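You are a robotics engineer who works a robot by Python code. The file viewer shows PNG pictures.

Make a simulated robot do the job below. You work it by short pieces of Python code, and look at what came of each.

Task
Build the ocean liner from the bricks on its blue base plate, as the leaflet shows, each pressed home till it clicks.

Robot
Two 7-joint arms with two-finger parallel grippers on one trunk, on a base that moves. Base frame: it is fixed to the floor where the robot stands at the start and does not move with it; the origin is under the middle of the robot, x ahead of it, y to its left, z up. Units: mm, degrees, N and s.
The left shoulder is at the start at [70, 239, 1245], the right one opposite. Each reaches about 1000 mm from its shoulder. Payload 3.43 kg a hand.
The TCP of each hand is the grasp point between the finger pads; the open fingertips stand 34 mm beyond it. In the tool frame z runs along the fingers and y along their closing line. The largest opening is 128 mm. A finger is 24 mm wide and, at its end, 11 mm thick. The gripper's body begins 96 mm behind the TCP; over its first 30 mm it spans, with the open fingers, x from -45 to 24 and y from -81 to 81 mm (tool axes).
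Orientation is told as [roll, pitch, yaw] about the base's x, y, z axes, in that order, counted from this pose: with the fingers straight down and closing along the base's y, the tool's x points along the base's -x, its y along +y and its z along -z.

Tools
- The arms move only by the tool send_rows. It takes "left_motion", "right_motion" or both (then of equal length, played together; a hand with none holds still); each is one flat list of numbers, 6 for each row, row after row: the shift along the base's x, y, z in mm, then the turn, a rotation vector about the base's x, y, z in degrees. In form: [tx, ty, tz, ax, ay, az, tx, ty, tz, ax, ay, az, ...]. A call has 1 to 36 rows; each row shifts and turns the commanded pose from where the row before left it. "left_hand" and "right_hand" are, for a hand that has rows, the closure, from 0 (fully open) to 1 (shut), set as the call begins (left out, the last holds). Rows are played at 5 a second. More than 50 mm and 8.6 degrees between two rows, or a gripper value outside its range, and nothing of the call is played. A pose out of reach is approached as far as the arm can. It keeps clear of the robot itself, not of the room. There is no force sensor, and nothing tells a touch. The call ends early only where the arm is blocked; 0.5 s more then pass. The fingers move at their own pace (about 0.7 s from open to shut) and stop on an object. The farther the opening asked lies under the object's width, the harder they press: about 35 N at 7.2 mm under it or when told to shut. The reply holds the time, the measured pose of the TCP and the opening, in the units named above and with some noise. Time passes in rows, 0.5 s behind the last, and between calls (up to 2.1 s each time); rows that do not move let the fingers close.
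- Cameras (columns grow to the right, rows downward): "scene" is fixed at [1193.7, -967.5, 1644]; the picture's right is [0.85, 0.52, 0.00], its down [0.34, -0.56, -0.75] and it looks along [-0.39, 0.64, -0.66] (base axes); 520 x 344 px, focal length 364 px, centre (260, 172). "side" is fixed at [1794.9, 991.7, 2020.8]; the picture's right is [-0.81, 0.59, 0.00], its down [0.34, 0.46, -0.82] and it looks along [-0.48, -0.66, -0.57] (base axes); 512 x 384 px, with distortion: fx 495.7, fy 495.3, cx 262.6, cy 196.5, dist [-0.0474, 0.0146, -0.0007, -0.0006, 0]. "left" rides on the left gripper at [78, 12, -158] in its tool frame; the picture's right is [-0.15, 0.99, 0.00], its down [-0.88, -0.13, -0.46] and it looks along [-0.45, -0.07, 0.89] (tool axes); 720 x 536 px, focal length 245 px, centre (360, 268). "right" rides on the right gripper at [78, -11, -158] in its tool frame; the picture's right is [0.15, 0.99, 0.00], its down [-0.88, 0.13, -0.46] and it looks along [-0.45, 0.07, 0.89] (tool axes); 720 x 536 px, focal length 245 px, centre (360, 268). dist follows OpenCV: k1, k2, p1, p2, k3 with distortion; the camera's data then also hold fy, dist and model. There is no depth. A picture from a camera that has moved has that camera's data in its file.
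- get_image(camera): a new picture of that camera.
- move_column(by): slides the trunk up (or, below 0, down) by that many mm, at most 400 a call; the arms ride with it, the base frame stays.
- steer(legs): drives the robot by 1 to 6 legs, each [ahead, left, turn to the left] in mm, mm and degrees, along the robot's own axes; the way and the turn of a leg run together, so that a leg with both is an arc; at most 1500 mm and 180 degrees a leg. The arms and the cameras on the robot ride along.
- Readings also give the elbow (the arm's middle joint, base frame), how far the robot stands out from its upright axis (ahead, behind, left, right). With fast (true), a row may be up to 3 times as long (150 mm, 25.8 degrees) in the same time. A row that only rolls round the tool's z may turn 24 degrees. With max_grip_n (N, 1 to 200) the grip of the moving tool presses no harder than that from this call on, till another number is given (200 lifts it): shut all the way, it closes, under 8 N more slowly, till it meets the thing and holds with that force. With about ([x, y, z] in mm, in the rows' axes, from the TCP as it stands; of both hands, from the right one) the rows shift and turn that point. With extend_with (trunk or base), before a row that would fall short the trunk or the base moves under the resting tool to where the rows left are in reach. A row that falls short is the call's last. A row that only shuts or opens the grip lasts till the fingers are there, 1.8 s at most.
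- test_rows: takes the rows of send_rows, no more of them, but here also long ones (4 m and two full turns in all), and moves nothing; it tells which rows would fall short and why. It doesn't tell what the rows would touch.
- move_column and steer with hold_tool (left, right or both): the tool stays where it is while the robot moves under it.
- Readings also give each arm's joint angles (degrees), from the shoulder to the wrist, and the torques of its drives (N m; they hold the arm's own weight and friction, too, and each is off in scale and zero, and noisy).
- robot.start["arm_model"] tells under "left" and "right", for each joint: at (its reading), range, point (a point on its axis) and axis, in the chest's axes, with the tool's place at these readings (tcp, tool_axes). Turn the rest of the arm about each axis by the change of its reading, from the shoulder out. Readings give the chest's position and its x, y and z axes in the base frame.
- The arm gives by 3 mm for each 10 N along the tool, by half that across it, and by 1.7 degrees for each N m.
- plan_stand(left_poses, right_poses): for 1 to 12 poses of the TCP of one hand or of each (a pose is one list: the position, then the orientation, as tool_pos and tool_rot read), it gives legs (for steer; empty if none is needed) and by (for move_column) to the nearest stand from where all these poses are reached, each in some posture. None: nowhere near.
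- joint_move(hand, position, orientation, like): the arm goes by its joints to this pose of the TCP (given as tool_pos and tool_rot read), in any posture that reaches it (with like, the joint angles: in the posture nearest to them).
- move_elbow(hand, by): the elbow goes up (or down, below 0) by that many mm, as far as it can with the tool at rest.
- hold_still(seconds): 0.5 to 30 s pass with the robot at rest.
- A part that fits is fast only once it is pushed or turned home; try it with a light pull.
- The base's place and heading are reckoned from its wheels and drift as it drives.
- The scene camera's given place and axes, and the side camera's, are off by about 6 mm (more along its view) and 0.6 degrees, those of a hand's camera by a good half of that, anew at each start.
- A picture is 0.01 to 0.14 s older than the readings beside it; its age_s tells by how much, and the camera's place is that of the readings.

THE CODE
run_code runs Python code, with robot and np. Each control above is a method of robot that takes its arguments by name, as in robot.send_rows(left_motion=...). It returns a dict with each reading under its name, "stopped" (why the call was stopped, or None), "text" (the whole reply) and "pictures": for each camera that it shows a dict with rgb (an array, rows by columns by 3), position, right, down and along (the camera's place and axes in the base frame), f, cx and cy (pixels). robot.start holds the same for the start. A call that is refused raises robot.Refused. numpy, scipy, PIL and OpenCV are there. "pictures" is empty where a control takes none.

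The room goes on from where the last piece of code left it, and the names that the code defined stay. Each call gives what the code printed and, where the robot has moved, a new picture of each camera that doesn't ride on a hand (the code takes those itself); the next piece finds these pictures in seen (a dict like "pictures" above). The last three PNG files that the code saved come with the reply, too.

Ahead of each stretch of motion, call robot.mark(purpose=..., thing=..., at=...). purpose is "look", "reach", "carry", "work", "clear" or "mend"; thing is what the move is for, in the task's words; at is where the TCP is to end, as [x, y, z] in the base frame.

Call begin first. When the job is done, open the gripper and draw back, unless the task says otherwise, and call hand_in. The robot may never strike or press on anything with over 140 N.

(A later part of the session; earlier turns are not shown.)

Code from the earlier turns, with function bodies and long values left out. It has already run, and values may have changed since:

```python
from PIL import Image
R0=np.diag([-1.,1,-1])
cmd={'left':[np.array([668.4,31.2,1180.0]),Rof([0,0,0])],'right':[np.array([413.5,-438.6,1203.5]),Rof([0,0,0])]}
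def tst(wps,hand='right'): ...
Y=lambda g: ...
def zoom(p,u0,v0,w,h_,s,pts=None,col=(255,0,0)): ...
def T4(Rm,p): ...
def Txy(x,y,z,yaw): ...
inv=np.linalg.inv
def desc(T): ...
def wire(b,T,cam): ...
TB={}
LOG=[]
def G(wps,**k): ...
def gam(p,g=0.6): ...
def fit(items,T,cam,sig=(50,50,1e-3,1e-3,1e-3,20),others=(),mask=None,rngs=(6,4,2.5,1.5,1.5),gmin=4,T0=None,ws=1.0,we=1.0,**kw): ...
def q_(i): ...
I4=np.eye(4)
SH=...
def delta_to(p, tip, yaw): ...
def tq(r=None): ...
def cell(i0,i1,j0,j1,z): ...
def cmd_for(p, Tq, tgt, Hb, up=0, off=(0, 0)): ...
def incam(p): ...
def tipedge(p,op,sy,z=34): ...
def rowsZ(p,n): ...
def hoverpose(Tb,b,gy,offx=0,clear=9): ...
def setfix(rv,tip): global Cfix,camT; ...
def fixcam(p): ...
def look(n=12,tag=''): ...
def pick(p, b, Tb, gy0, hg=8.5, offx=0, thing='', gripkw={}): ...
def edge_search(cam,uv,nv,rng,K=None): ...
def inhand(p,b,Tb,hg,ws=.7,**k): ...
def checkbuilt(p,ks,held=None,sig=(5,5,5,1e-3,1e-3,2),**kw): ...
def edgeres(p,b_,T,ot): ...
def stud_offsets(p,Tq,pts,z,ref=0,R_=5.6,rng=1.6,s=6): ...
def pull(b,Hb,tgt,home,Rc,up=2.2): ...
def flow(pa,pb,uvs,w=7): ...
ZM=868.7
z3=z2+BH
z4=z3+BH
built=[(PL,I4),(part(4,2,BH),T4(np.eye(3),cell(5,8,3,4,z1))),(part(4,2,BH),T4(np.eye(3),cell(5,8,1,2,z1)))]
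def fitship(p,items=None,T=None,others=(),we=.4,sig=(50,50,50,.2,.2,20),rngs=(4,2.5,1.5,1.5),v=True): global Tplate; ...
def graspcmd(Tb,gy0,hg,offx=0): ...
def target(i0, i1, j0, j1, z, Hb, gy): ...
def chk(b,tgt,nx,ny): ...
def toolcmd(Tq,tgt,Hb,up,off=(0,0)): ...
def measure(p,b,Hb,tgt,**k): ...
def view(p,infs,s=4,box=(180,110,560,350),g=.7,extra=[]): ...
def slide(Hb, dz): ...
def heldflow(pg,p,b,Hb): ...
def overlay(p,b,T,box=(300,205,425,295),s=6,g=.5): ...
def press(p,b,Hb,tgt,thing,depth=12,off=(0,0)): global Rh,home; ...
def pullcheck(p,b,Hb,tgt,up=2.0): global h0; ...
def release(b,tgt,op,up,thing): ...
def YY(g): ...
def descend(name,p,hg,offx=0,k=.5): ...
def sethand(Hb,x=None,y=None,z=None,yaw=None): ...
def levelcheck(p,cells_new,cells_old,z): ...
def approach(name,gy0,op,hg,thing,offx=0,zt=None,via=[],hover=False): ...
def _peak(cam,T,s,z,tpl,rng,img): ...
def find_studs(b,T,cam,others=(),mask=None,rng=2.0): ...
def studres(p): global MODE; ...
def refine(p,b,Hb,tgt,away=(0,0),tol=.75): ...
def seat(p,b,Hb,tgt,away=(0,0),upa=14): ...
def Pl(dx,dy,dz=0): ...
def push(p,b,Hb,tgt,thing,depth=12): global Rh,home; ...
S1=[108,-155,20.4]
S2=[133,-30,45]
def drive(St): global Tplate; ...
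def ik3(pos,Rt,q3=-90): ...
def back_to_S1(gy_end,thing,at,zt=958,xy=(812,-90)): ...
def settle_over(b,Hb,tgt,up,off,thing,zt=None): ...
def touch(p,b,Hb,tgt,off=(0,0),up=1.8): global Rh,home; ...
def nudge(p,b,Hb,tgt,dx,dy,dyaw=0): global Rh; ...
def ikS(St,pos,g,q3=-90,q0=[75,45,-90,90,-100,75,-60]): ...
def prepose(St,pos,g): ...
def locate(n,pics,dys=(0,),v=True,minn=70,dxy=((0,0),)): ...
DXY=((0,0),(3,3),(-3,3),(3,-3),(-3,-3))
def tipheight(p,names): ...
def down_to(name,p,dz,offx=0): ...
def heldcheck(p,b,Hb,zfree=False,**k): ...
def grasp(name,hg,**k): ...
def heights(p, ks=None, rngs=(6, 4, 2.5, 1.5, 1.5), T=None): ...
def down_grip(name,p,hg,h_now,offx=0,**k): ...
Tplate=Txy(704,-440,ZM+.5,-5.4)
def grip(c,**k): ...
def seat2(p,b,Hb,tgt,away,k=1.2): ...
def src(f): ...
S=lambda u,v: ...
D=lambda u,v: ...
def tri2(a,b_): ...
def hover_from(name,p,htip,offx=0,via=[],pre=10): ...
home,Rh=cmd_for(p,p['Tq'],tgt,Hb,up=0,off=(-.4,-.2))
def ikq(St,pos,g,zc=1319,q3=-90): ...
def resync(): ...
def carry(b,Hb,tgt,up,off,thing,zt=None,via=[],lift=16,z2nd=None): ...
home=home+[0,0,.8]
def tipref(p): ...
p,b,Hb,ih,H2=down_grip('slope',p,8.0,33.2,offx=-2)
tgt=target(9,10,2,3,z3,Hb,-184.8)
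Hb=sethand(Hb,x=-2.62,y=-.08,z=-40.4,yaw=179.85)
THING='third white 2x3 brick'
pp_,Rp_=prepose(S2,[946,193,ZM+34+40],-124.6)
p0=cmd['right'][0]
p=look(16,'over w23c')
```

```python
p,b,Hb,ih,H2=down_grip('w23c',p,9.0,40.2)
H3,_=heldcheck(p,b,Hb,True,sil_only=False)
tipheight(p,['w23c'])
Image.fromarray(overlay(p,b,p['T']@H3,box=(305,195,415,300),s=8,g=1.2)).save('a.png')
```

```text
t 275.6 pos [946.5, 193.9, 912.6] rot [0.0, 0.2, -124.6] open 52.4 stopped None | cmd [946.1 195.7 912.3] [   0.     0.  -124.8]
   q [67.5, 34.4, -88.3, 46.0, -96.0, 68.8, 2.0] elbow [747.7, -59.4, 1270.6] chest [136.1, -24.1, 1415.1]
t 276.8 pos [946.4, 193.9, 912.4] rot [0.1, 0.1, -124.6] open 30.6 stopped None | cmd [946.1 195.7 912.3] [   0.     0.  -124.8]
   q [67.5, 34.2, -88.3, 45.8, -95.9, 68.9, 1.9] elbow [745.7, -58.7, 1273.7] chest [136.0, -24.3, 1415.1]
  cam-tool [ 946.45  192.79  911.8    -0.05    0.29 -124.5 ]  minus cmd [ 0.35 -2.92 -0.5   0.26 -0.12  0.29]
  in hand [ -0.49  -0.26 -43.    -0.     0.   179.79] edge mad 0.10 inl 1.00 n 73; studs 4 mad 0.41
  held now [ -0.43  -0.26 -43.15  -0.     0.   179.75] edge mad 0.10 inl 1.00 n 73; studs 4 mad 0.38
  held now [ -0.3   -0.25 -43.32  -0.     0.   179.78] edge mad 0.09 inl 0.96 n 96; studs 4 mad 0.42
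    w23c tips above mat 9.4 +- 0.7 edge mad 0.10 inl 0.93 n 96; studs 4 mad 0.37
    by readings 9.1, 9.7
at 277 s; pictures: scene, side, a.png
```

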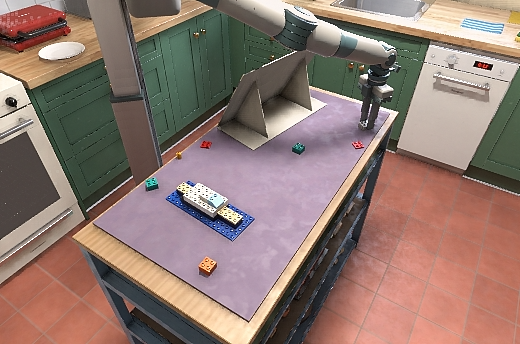

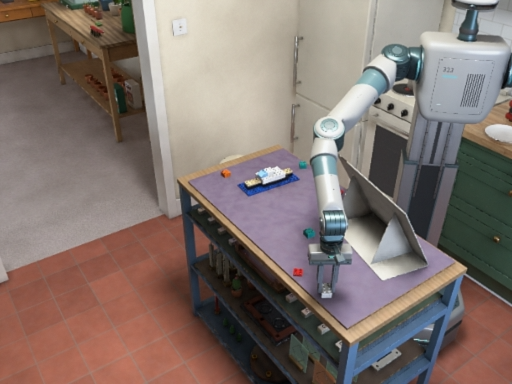

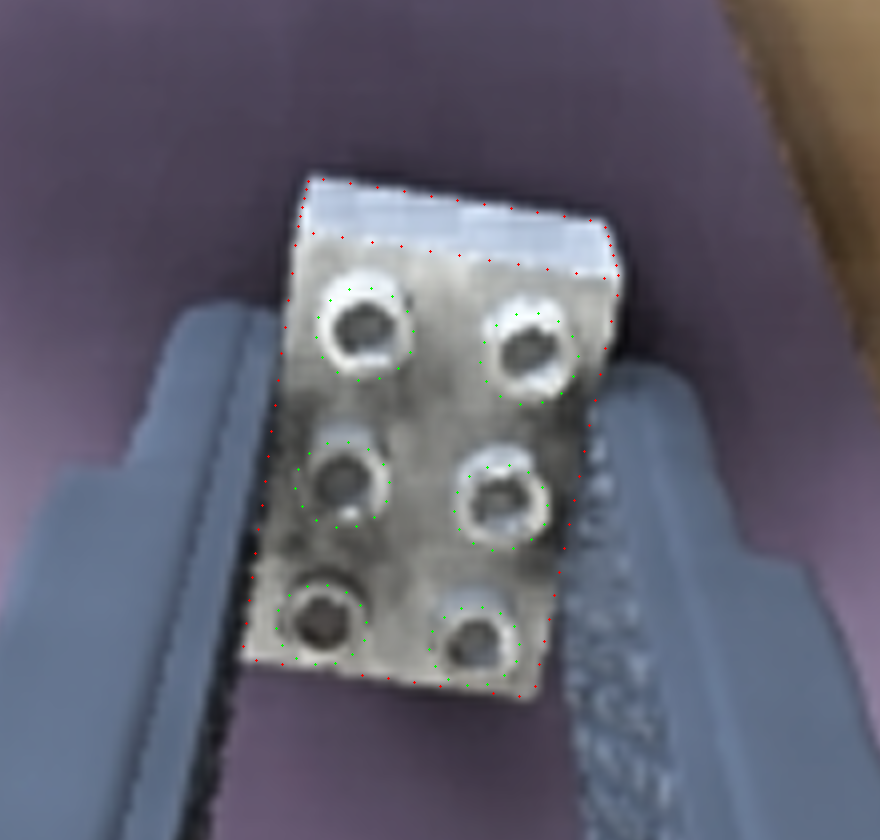

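```python
Hb=sethand(Hb,x=-.4,y=-.22,z=-43.2,yaw=179.8)
tgt=target(4,6,2,3,z3,Hb,-184.8);chk(b,tgt,3,2)
pc,Rc=toolcmd(Txy(*Tplate[:2,3],ZM+.8,desc(Tplate)[5]),tgt,Hb,0,(0,0));print(pc)
robot.mark(purpose='carry',thing=THING,at=[float(v) for v in pc])
pp_,Rp_=prepose(S1,[742,-420,994],-184.8);p0=cmd['right'][0];print(pp_)
G([(p0+[0,0,4],None),(p0+[0,0,18],None),(p0+[-8,-12,46],None),(pp_,Rp_)],astep=8.4)
pM=look(12,'mid');
r=drive(S1);resync()
for n in ('red_b','teal_b'): locate(n,[pM],dys=(0,-4,4),dxy=DXY,minn=30)
p=look(12,'back');fitship(p,others=[(b,p['T']@Hb)],rngs=(10,8,6,4,2));measure(p,b,Hb,tgt)
H3,_=heldcheck(p,b,Hb,True,sil_only=False);H4,_=heldcheck(p,b,Hb,True)
Image.fromarray(overlay(p,b,p['T']@Hb,box=(305,195,415,300),s=8,g=1.0)).save('b.png')
view(p,[p['iq']],s=3,box=(160,50,560,350),extra=[wire(b,p['T']@H3,p)])
```

```text
[ 662.17 -434.8   957.8 ]
[817.07  -8.53 994.  ]
t 279.3 pos [818.3, -9.6, 991.5] rot [0.1, 0.2, -160.2] open 30.6 stopped None | cmd [817.1  -8.5 994. ] [   0.     0.  -160.2]
   q [65.1, 71.3, -88.6, 106.0, -104.7, 70.9, 62.3] elbow [741.0, -322.2, 1345.0] chest [136.2, -26.2, 1416.3]
  cam-tool [ 820.02  -10.91  992.39    0.15    0.4  -160.09]  minus cmd [ 2.95 -2.38 -1.61 -0.01 -0.42  0.11]
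base [104.7, -156.5, 20.7] None
t 281.5 pos [743.5, -419.2, 993.0] rot [0.0, 0.3, 175.5] open 30.6 stopped None | cmd [ 740.2 -418.2  994. ] [  0.    0.  175.5]
   q [65.1, 71.4, -88.6, 106.1, -104.7, 70.9, 62.3] elbow [545.1, -669.8, 1346.6] chest [114.6, -154.8, 1416.3]
   red_b mid [962.47  70.92  46.79] edge mad 0.09 inl 0.96 n 96; studs 5 mad 0.42
   teal_b mid [799.89 -63.85  -6.96] edge mad 0.13 inl 0.82 n 40; studs 0 mad 0.00
  cam-tool [ 745.61 -419.05  993.05   -0.01    0.48  175.82]  minus cmd [ 2.91 -2.35 -0.95 -0.02 -0.48  0.32]
  ship [ 705.17 -440.32  871.11    0.03   -0.04   -4.68] edge mad 0.26 inl 0.84 n 627; studs 40 mad 0.30
  ship [ 705.17 -440.3   871.12    0.04   -0.04   -4.69] edge mad 0.24 inl 0.92 n 617; studs 40 mad 0.30
  PART-TARGET (plate axes) [79.38 24.77 34.59 -0.02 -0.44  0.31]  z if seated -165.02  tq [16.04, 7.54, 10.72, 1.19, 0.11, -0.06, -0.03]
  held now [ -0.6   -0.34 -42.86  -0.     0.   179.53] edge mad 0.17 inl 0.86 n 96; studs 4 mad 0.40
  held now [ -0.44  -0.32 -43.11  -0.     0.   179.48] edge mad 0.15 inl 0.89 n 73; studs 4 mad 0.42
at 281 s; pictures: scene, side, b.png, a.png
```

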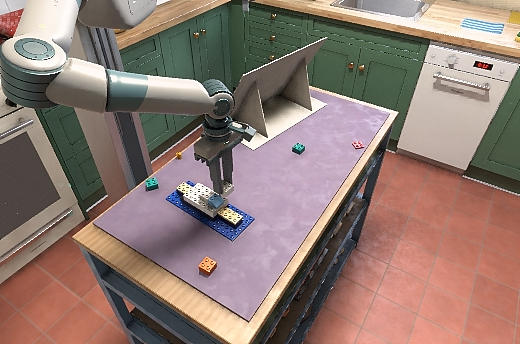

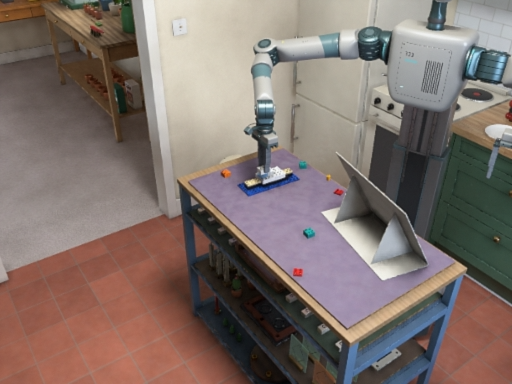

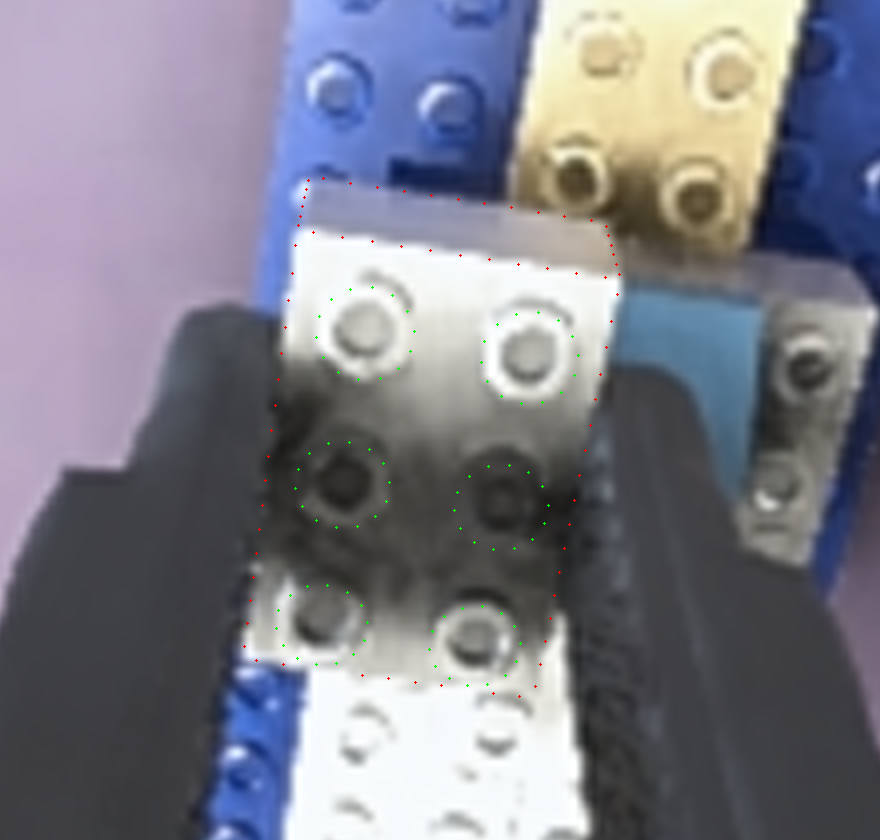

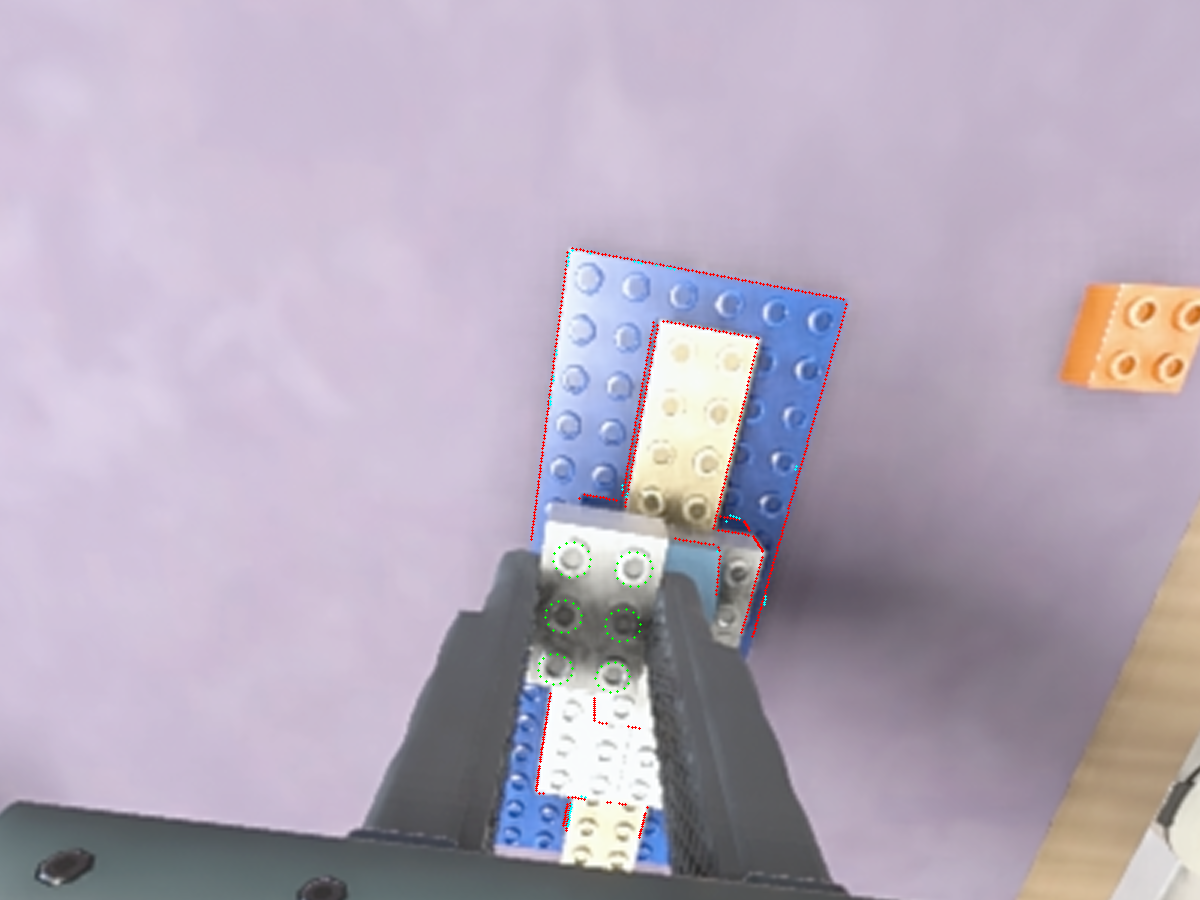

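```python
Hb=sethand(Hb,x=-.45,y=-.22,z=-43.1,yaw=179.65);Tq=p['Tq']
p1,Rc=cmd_for(p,Tq,tgt,Hb,up=33,off=(6,2));p2,_=cmd_for(p,Tq,tgt,Hb,up=29,off=(-4,0));pa,_=cmd_for(p,Tq,tgt,Hb,up=16,off=(-4,0));pc,_=cmd_for(p,Tq,tgt,Hb,up=7.5,off=(-1.5,-.2))
G([(p1,Rc,40),(p2,Rc),(pa,Rc,7),(pc,Rc,4.5),(pc,Rc),(pc,Rc)]);p=look(16,'near');fitship(p,others=[(b,p['T']@Hb)],rngs=(8,6,4,2));measure(p,b,Hb,tgt)
H3,_=heldcheck(p,b,Hb,True,sil_only=False)
view(p,[p['iq']],s=4,box=(220,100,520,340),g=1.1,extra=[wire(b,p['T']@Hb,p)])
```

```text
t 283.5 pos [660.3, -437.2, 965.8] rot [0.1, 0.3, 175.6] open 30.6 stopped None | cmd [ 660.  -435.   966.7] [  0.    0.  175.3]
   q [58.1, 77.7, -90.3, 117.9, -112.5, 65.9, 70.4] elbow [505.8, -699.7, 1353.8] chest [113.5, -152.7, 1417.1]
  cam-tool [ 661.99 -436.33  966.66    0.06    0.48  175.88]  minus cmd [ 1.97 -1.37 -0.08 -0.1  -0.47  0.54]
  ship [ 703.95 -439.46  870.02   -0.03    0.01   -4.63] edge mad 0.20 inl 0.95 n 794; studs 47 mad 0.42
  ship [ 703.95 -439.46  870.02   -0.03    0.01   -4.63] edge mad 0.20 inl 0.95 n 793; studs 47 mad 0.42
  PART-TARGET (plate axes) [-1.28 -0.11  9.44 -0.03 -0.49  0.16]  z if seated 12.55  tq [12.07, 10.16, 8.66, 1.79, -0.02, -0.08, -0.01]
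  held now [  -0.87   -0.42  -45.41    0.     -0.   -179.87] edge mad 0.10 inl 0.90 n 58; studs 3 mad 0.20
at 283 s; pictures: scene, side, a.png
```

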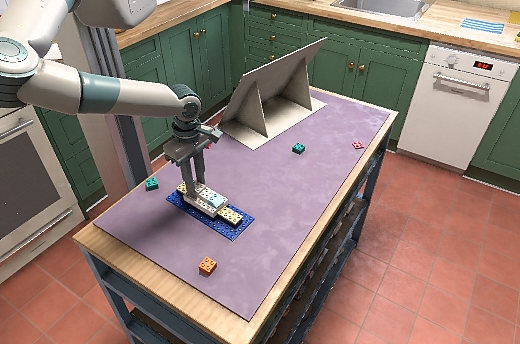

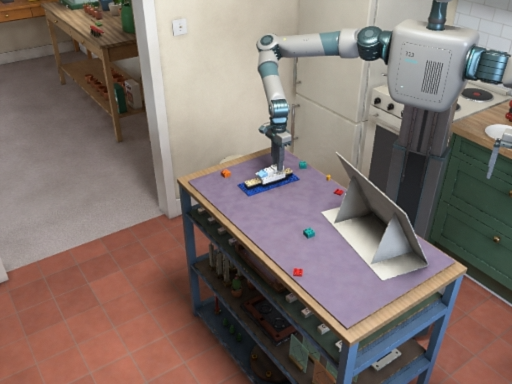

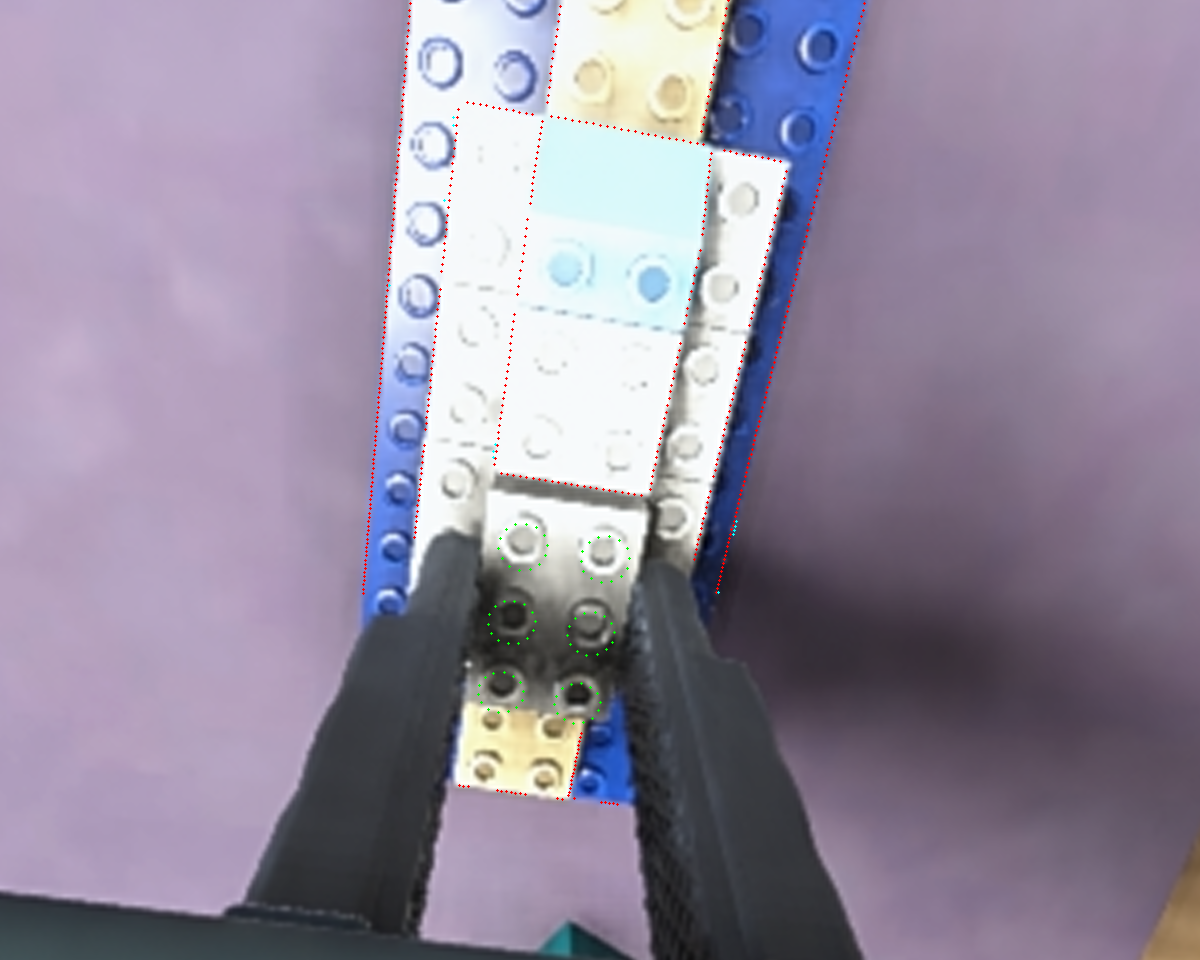

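```python
p=look(32,'near');fitship(p,others=[(b,p['T']@Hb)])
ot=[(b_,p['Tq']@T_) for b_,T_ in built[1:]]
H0=sethand(Hb,z=-46)
for sg in [(1e-3,5,5,1e-3,1e-3,1),(5,5,5,1e-3,1e-3,1),(5,5,5,5,5,1)]:
  for mk in (p['mk'],):
    Th,ih=fit([(b,I4)],p['T']@H0,p,mask=mk,ws=1,rngs=(2,1.5,1.5,1.5),sig=sg,others=ot,sil_only=False)
    print(desc(T4(R0,[0,0,0])@inv(p['T'])@Th),q_(ih),ih['sd'].round(2))
i0=[k for k,q in enumerate(LOG) if q.get('tag')=='grip w23c'][0]
for q in LOG[i0:]:
    a_,u_,w_=find_studs(b,q['T']@sethand(Hb,z=-44.5),q,(),None,2.5);print(q['tag'],q['r']['right_opening'],u_.round(1).tolist())
zs=[zoom(gam(q,1.0),310,195,100,110,6) for q in (LOG[i0+2],p)]
Image.fromarray(np.hstack(zs)).save('a.png')
```

```text
cam-tool [ 661.99 -436.33  966.66    0.06    0.48  175.88]  minus cmd [ 1.97 -1.37 -0.08 -0.1  -0.47  0.54]
  ship [ 703.95 -439.46  870.01   -0.03    0.01   -4.63] edge mad 0.19 inl 0.96 n 797; studs 47 mad 0.43
[  -0.45   -0.35  -46.43   -0.      0.   -179.87] edge mad 0.11 inl 0.93 n 58; studs 3 mad 0.16 [0.   0.13 0.26 0.   0.   0.35]
[  -0.64   -0.38  -45.99    0.     -0.   -179.86] edge mad 0.08 inl 0.91 n 58; studs 3 mad 0.21 [0.35 0.14 0.85 0.   0.   0.35]
[  -0.74   -0.4   -45.86    0.05   -0.13 -179.87] edge mad 0.08 inl 0.91 n 58; studs 3 mad 0.21 [0.92 0.68 1.38 1.74 1.15 0.43]
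grip w23c 30.6 [[364.1, 275.6], [345.3, 273.2], [367.5, 257.4], [347.8, 255.0], [371.0, 238.9], [350.4, 236.0]]
mid 30.6 [[364.4, 275.8], [344.9, 273.2], [367.2, 257.7], [348.1, 255.5], [371.0, 239.2], [350.2, 236.2]]
back 30.6 [[364.1, 275.8], [344.4, 273.2], [348.1, 255.5], [370.9, 239.6], [350.3, 236.4]]
near 30.6 [[364.3, 273.6], [345.3, 271.4], [367.7, 256.9], [348.4, 253.9], [370.6, 238.3], [350.2, 235.3]]
near 30.6 [[364.3, 273.6], [345.3, 271.4], [367.7, 256.9], [348.4, 253.9], [370.6, 238.3], [350.2, 235.3]]
at 283 s; pictures: a.png
```

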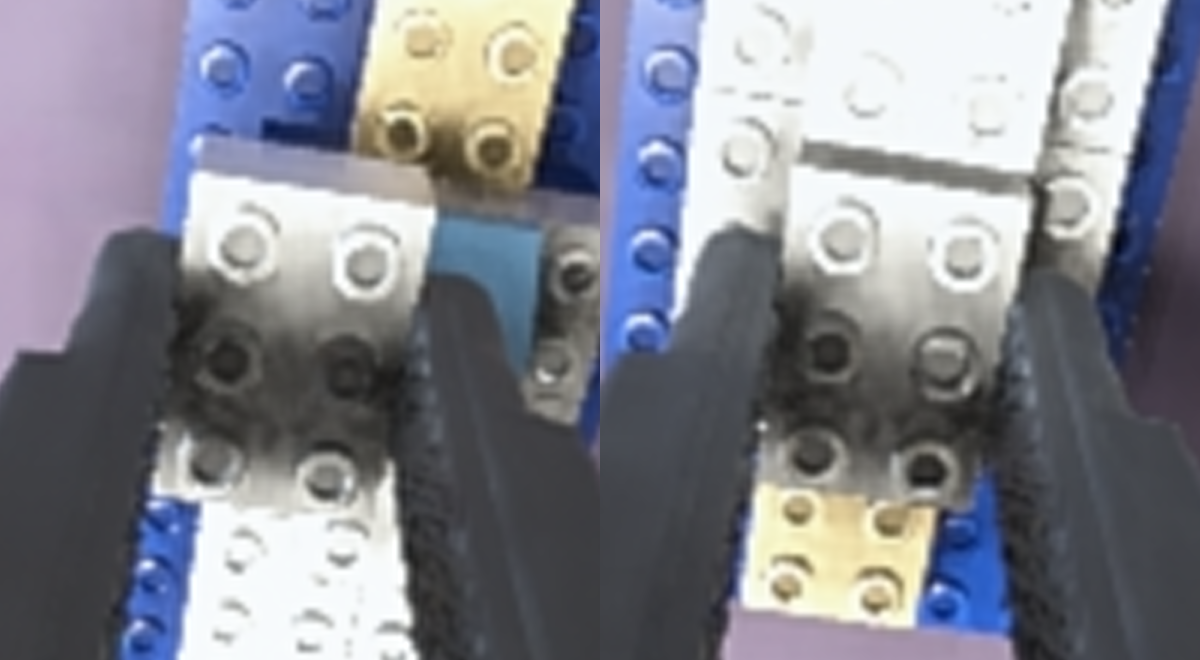

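```python
Hb=sethand(Hb,x=-.5,y=-.28,z=-46.3,yaw=180.05);measure(p,b,Hb,tgt)
def touch(p,b,Hb,tgt,off=(0,0),up=2.8):
    global home,Rh
    home,Rh=cmd_for(p,p['Tq'],tgt,Hb,up=0,off=off);a=home+[0,0,min(6.0,max(p['err'][2],5.2))]
    G([(a,Rh),(a,Rh),(home+[0,0,up],Rh,1.7)]+rowsZ(home+[0,0,up],2))
    p=look(16,'touch');measure(p,b,Hb,tgt);return p
p=touch(p,b,Hb,tgt,off=(0.1,-0.15))
H3,_=heldcheck(p,b,Hb,True,sil_only=False)
```

```text
ship [ 703.95 -439.46  870.02   -0.03    0.01   -4.63] edge mad 0.19 inl 0.96 n 799; studs 48 mad 0.43
  PART-TARGET (plate axes) [-1.19 -0.04  6.25 -0.03 -0.49  0.55]  z if seated 9.19  tq [12.07, 10.16, 8.66, 1.79, -0.02, -0.08, -0.01]
t 284.7 pos [662.6, -436.1, 963.8] rot [0.1, 0.3, 175.1] open 30.6 stopped None | cmd [ 661.3 -435.2  963.3] [  0.    0.  174.8]
   q [57.9, 77.4, -90.2, 117.4, -112.6, 65.7, 70.8] elbow [506.0, -697.1, 1350.6] chest [113.1, -152.4, 1417.2]
  cam-tool [ 664.35 -436.84  963.71    0.15    0.46  175.2 ]  minus cmd [ 3.05 -1.68  0.42 -0.19 -0.44  0.42]
  ship [ 704.63 -440.15  869.5    -0.15    0.05   -4.76] edge mad 0.22 inl 0.95 n 774; studs 54 mad 0.37
  PART-TARGET (plate axes) [ 0.4  -0.02  3.79  0.   -0.51  0.01]  z if seated 2.80  tq [11.39, 10.17, 8.4, 1.73, 0.21, 0.01, -0.1]
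  held now [  -0.45   -0.35  -46.41   -0.     -0.   -179.77] edge mad 0.06 inl 1.00 n 51; studs 3 mad 0.16
at 285 s; pictures: scene, side
```

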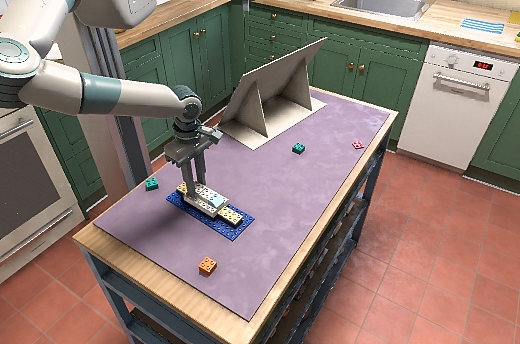

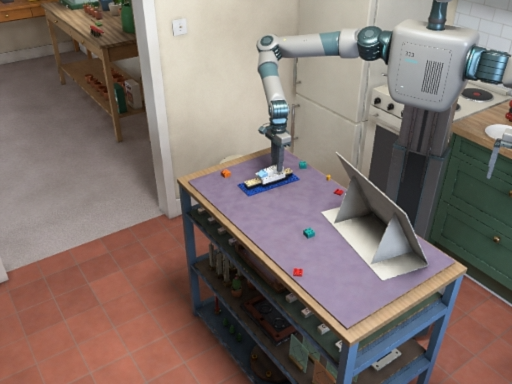

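```python
p=push(p,b,Hb,tgt,THING,depth=11)
H3,_=heldcheck(p,b,Hb,True,sil_only=False)
Image.fromarray(overlay(p,b,p['Tq']@tgt,box=(305,185,415,300),s=8,g=1.6)).save('b.png')
```

```text
t 286.0 pos [662.8, -437.0, 960.0] rot [0.4, 0.5, 174.9] open 30.6 stopped None | cmd [ 661.3 -435.2  949.5] [  0.    0.  174.8]
   q [57.3, 76.8, -90.1, 116.6, -113.0, 65.6, 70.8] elbow [508.9, -697.9, 1346.4] chest [110.6, -151.6, 1416.6]
  cam-tool [ 662.72 -435.95  959.76    0.45    0.62  175.07]  minus cmd [ 1.42 -0.79 10.26 -0.51 -0.58  0.29]
  ship [ 703.06 -439.57  869.23   -0.16    0.07   -4.84] edge mad 0.21 inl 0.95 n 767; studs 50 mad 0.39
  PART-TARGET (plate axes) [ 0.45 -0.02  0.09 -0.29 -0.69 -0.04]  z if seated -1.01  tq [4.73, 4.23, 1.92, 0.44, 0.19, -1.42, -0.04]
  held now [  -0.64   -0.28  -45.95   -0.      0.   -179.54] edge mad 0.13 inl 0.92 n 26; studs 3 mad 0.24
at 286 s; pictures: scene, side, b.png
```

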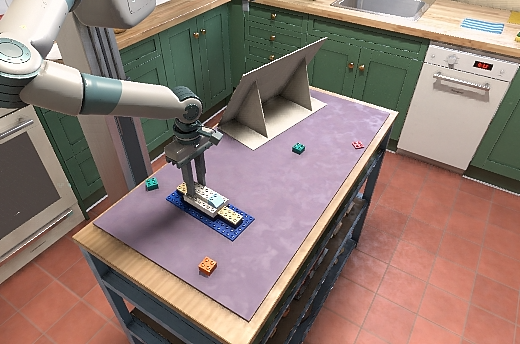

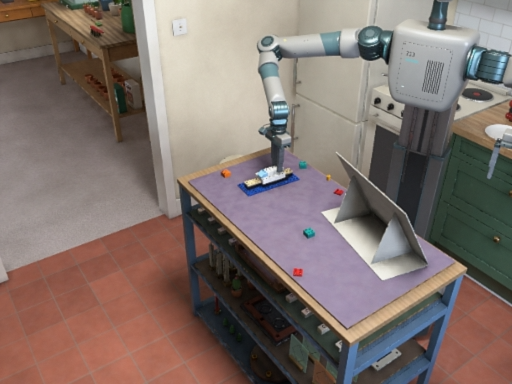

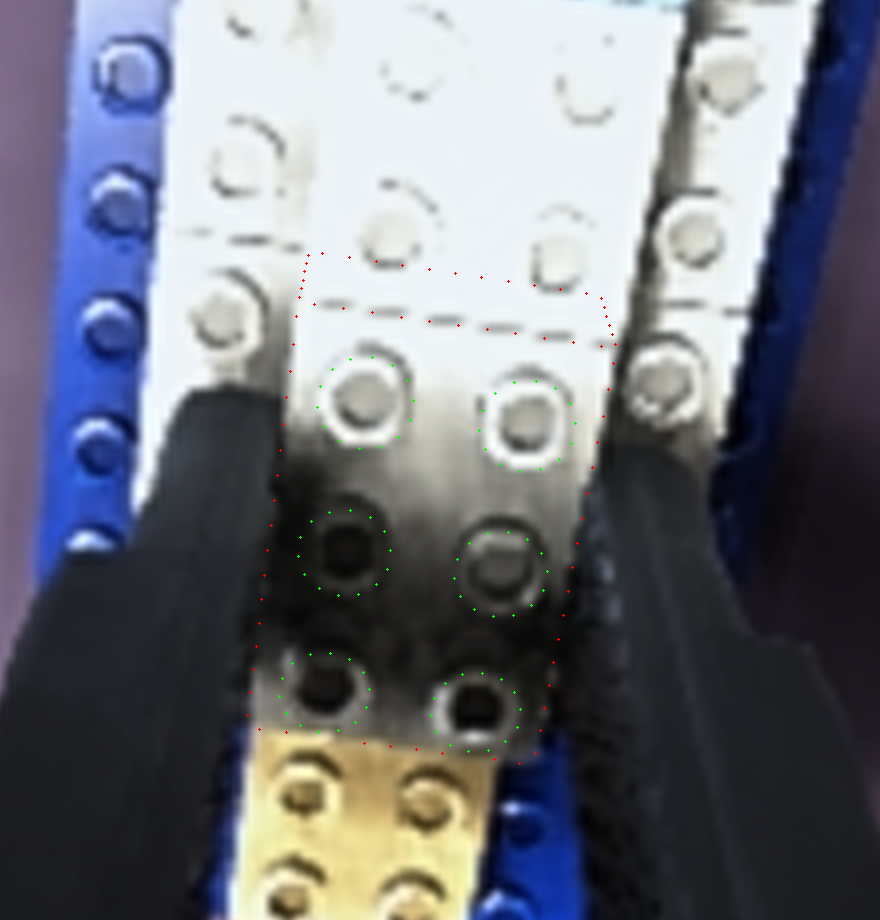

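```python
p=pullcheck(p,b,Hb,tgt,up=1.8)
pc_,Rc_=graspcmd(TB['teal_a'],-213.9,7.5)
tst([(cmd['right'][0]+[0,0,22],cmd['right'][1]),(pc_+[8,0,42],Rc_),(pc_,Rc_),(pc_+[8,0,56],Rc_)])
```

```text
t 287.8 pos [662.1, -433.9, 961.1] rot [0.3, 0.4, 175.1] open 30.6 stopped None | cmd [ 661.3 -435.2  960.6] [  0.    0.  174.8]
   q [57.1, 77.2, -90.0, 117.4, -113.2, 65.6, 71.2] elbow [506.4, -697.9, 1345.7] chest [113.4, -153.1, 1416.7]
  cam-tool [ 661.78 -435.37  959.95    0.25    0.52  175.15]  minus cmd [ 0.48 -0.21 -0.63 -0.29 -0.49  0.37]
  ship [ 702.04 -438.65  869.37   -0.05    0.07   -4.74] edge mad 0.22 inl 0.96 n 764; studs 53 mad 0.40
  PART-TARGET (plate axes) [ 0.47 -0.03  0.14 -0.2  -0.59 -0.06]  z if seated -1.01  tq [12.03, 10.02, 8.48, 1.64, 0.17, -0.09, -0.03]
every row is in reach
at 288 s; pictures: scene, side
```

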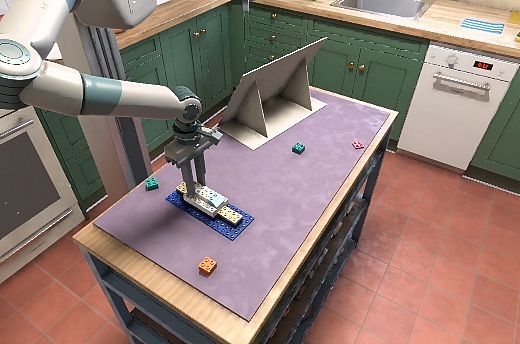

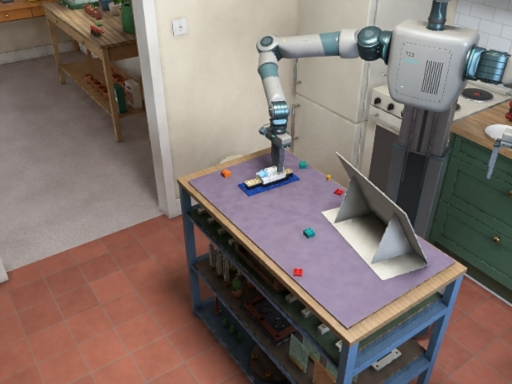

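```python
release(b,tgt,52,21,THING)
THING='teal 2x2 brick'
p0=cmd['right'][0]
vv=[([*(p0[:2]+.28*(pc_[:2]-p0[:2])),p0[2]-2],Y(-185.2-.28*28.7))]
approach('teal_a',-213.9,52,7.5,THING,zt=ZM+34+44,via=vv,hover=True)
p=look(24,'over teal_a')
locate('teal_a',[p],dys=(0,-3,3),dxy=DXY,minn=40);tipheight(p,['teal_a'])
hs=tipref(p);heights(p)
Image.fromarray(gam(p,.9)['rgb'] if isinstance(gam(p,.9),dict) else gam(p,.9)).resize((1440,1072),Image.BICUBIC).save('b.png')
```

```text
t 289.5 pos [661.7, -436.0, 979.8] rot [0.3, 0.4, 175.1] open 52.4 stopped None | cmd [ 661.3 -435.2  981.6] [  0.    0.  174.8]
   q [58.4, 78.4, -88.6, 119.2, -111.6, 67.8, 70.9] elbow [504.0, -702.0, 1358.1] chest [113.4, -153.2, 1416.7]
t 291.3 pos [498.5, -455.2, 932.9] rot [0.1, 0.3, 146.1] open 52.4 stopped None | cmd [ 498.1 -453.6  935.4] [  0.    0.  146.1]
   q [40.9, 84.5, -94.9, 136.4, -137.4, 60.0, 120.5] elbow [455.4, -730.2, 1359.8] chest [113.1, -153.4, 1416.7]
  cam-tool [ 497.69 -455.2   934.08    0.04    0.46  146.13]  minus cmd [-0.45 -1.6  -1.32 -0.29 -0.36  0.01]
   teal_a over teal_a [ 497.46 -455.37  -33.74] edge mad 0.10 inl 0.99 n 114; studs 4 mad 0.07
    teal_a tips above mat 30.6 +- 1.0 edge mad 0.07 inl 1.00 n 137; studs 4 mad 0.07
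    by readings 31.4, 30.2
    tips above mat by the ship 29.65 [ 700.36 -438.1   870.37    0.16    0.13   -5.01] edge mad 0.35 inl 0.64 n 541; studs 25 mad 0.56 0.44
  heights 0: -0.2(0.3,14) 3: 1.5(0.4,1) 8: 0.6(0.3,7) 10: -0.3(0.4,1) 15: -0.2(0.2,2) | edge mad 0.38 inl 0.59 n 541; studs 25 mad 0.59
at 291 s; pictures: scene, side, b.png
```

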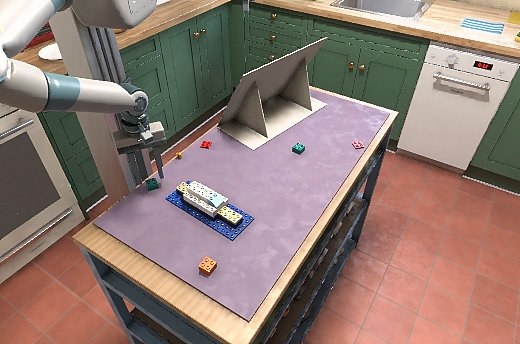

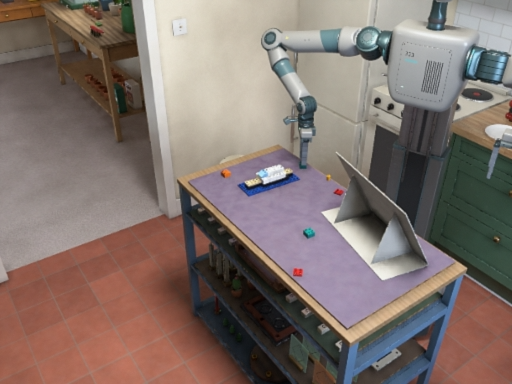

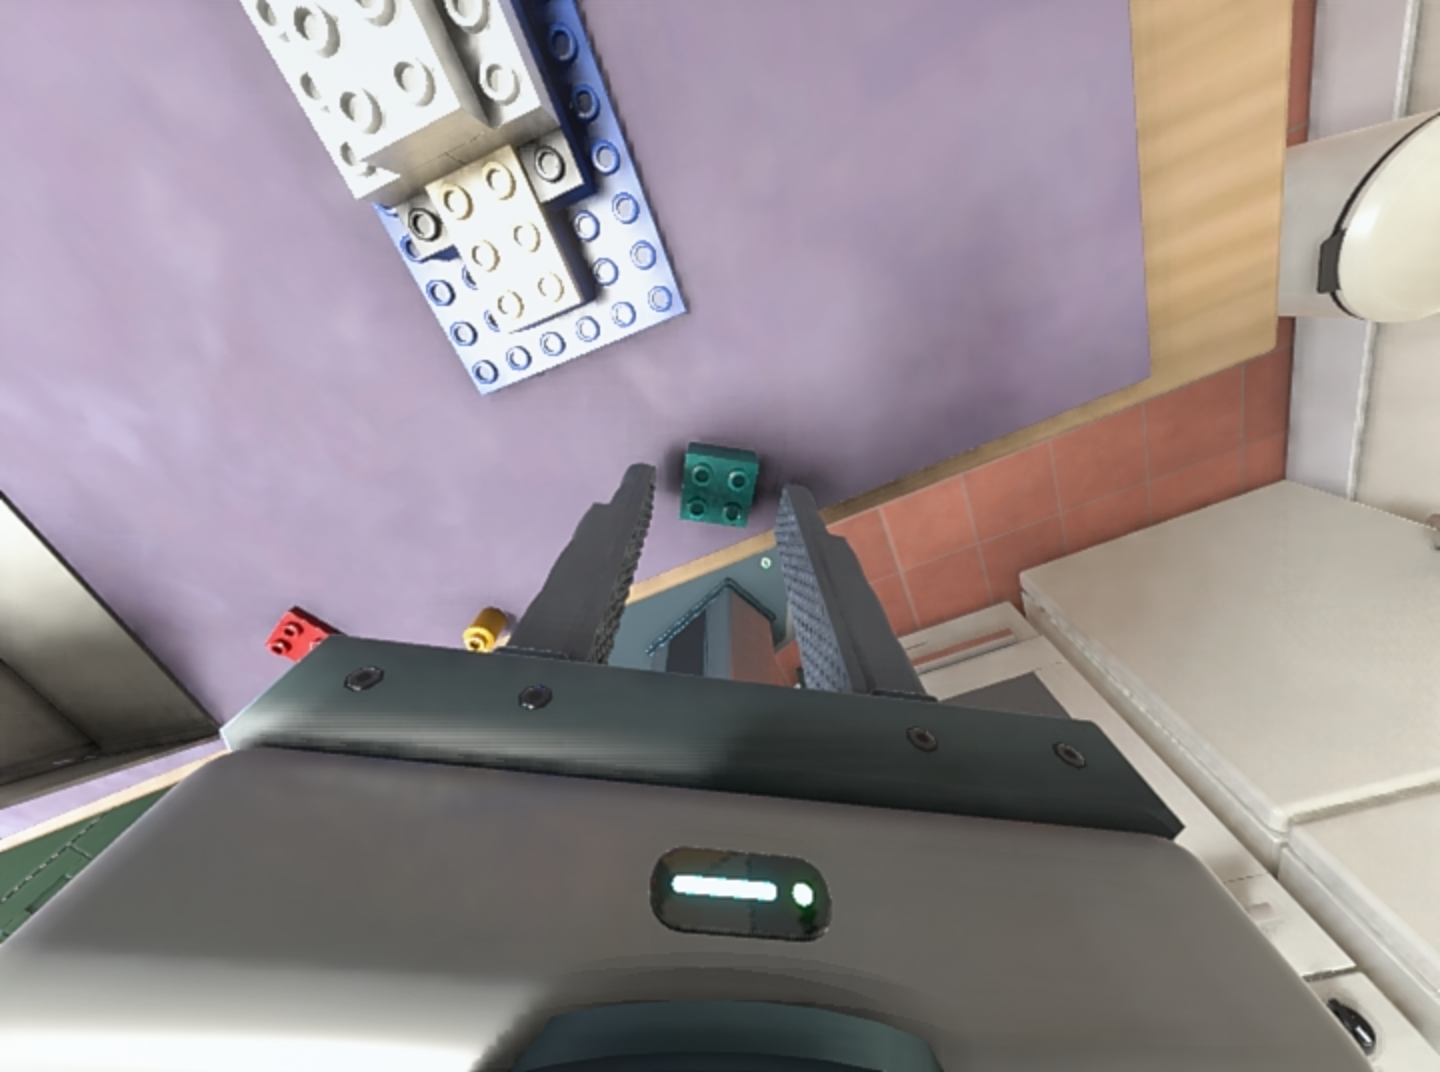

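```python
p,b,Hb,ih,H2=down_grip('teal_a',p,6.5,30.2)
H3,_=heldcheck(p,b,Hb,True,sil_only=False);tipheight(p,['teal_a']);hs=tipref(p)
Image.fromarray(overlay(p,b,p['T']@H3,box=(305,205,415,290),s=9,g=.7)).save('a.png')
```

```text
t 292.3 pos [499.0, -455.0, 909.6] rot [0.1, 0.3, 146.2] open 52.4 stopped None | cmd [ 497.7 -453.6  911.7] [  0.    0.  146.3]
   q [44.4, 82.3, -101.2, 133.4, -139.7, 57.7, 121.9] elbow [466.1, -724.6, 1350.1] chest [112.9, -153.4, 1416.7]
t 293.3 pos [498.6, -454.6, 909.4] rot [0.2, 0.3, 146.2] open 30.4 stopped None | cmd [ 497.7 -453.6  911.7] [  0.    0.  146.3]
   q [44.4, 82.2, -101.2, 133.4, -139.7, 57.8, 122.0] elbow [466.7, -724.9, 1347.2] chest [112.9, -153.9, 1416.7]
  cam-tool [ 499.13 -455.45  909.88    0.17    0.48  146.3 ]  minus cmd [ 1.43 -1.85 -1.82 -0.41 -0.31  0.05]
  in hand [  0.38  -0.26 -40.5   -0.     0.   179.5 ] edge mad 0.09 inl 1.00 n 48; studs 2 mad 0.42
  held now [  0.65  -0.28 -41.16   0.     0.   179.27] edge mad 0.09 inl 1.00 n 47; studs 2 mad 0.35
  held now [  0.58  -0.3  -41.06  -0.     0.   179.33] edge mad 0.09 inl 0.94 n 67; studs 2 mad 0.34
    teal_a tips above mat 7.1 +- 1.3 edge mad 0.10 inl 0.96 n 67; studs 1 mad 0.43
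    by readings 7.2, 6.7
    tips above mat by the ship 6.36 [ 701.7  -437.88  869.96    0.14   -0.02   -4.78] edge mad 0.37 inl 0.68 n 493; studs 22 mad 0.57 0.41
at 293 s; pictures: scene, side, a.png
```

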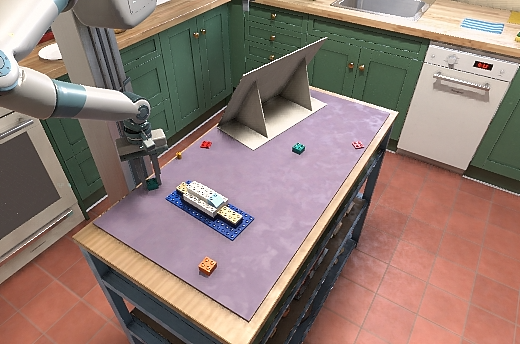

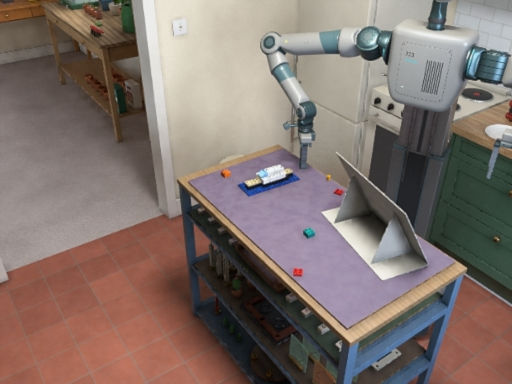

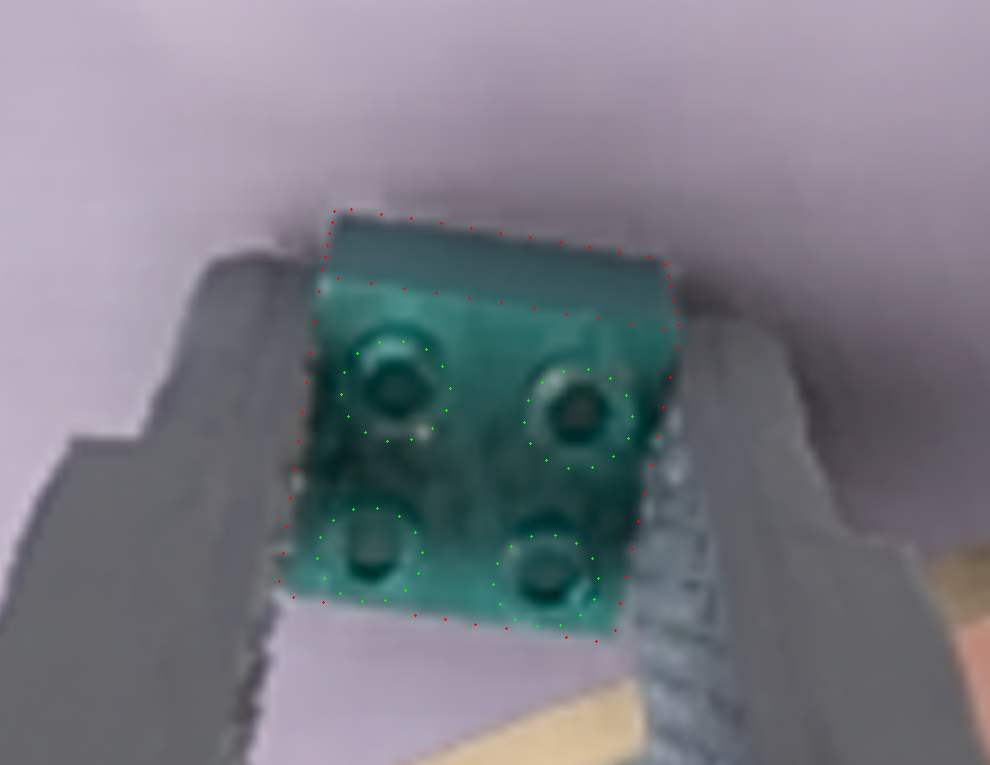

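```python
Hb=sethand(Hb,x=.4,y=-.2,z=-40.5,yaw=179.75)
tgt=target(4,5,2,3,z4,Hb,-184.8);chk(b,tgt,2,2)
p=carry(b,Hb,tgt,SH+6,(0,0),THING,z2nd=cmd['right'][0][2]+56)
fitship(p,others=[(b,p['T']@Hb)],rngs=(8,6,4,2));measure(p,b,Hb,tgt)
H3,_=heldcheck(p,b,Hb,True,sil_only=False);H4,_=heldcheck(p,b,Hb,False,sil_only=False)
view(p,[p['iq']],s=3,box=(160,0,560,350),g=1.2,extra=[wire(b,p['T']@H3,p)])
Image.fromarray(overlay(p,b,p['T']@Hb,box=(305,205,415,290),s=9,g=.7)).save('b.png')
```

```text
t 295.6 pos [654.1, -434.6, 985.1] rot [-0.1, 0.5, 175.6] open 30.4 stopped None | cmd [ 653.8 -432.4  984.8] [  0.    0.  175.5]
   q [59.3, 79.0, -89.8, 120.6, -112.0, 67.4, 71.4] elbow [503.7, -705.8, 1358.4] chest [112.2, -153.3, 1418.9]
  cam-tool [ 654.98 -433.98  984.05   -0.12    0.62  175.6 ]  minus cmd [ 1.19 -1.57 -0.75  0.07 -0.62  0.09]
  ship [ 702.19 -438.48  869.86    0.06    0.08   -4.74] edge mad 0.23 inl 0.95 n 824; studs 62 mad 0.41
  ship [ 702.2  -438.48  869.84    0.06    0.08   -4.74] edge mad 0.23 inl 0.95 n 822; studs 61 mad 0.42
  PART-TARGET (plate axes) [ 0.5   0.94 10.34  0.07 -0.69  0.09]  z if seated 8.83  tq [12.86, 10.45, 8.86, 1.92, 0.09, -0.12, -0.01]
  held now [  0.34  -0.35 -40.89  -0.     0.   179.79] edge mad 0.11 inl 0.95 n 63; studs 1 mad 0.14
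  held now [  0.19  -0.35 -40.5   -0.     0.   179.77] edge mad 0.13 inl 0.95 n 64; studs 1 mad 0.15
at 296 s; pictures: scene, side, a.png, b.png
```

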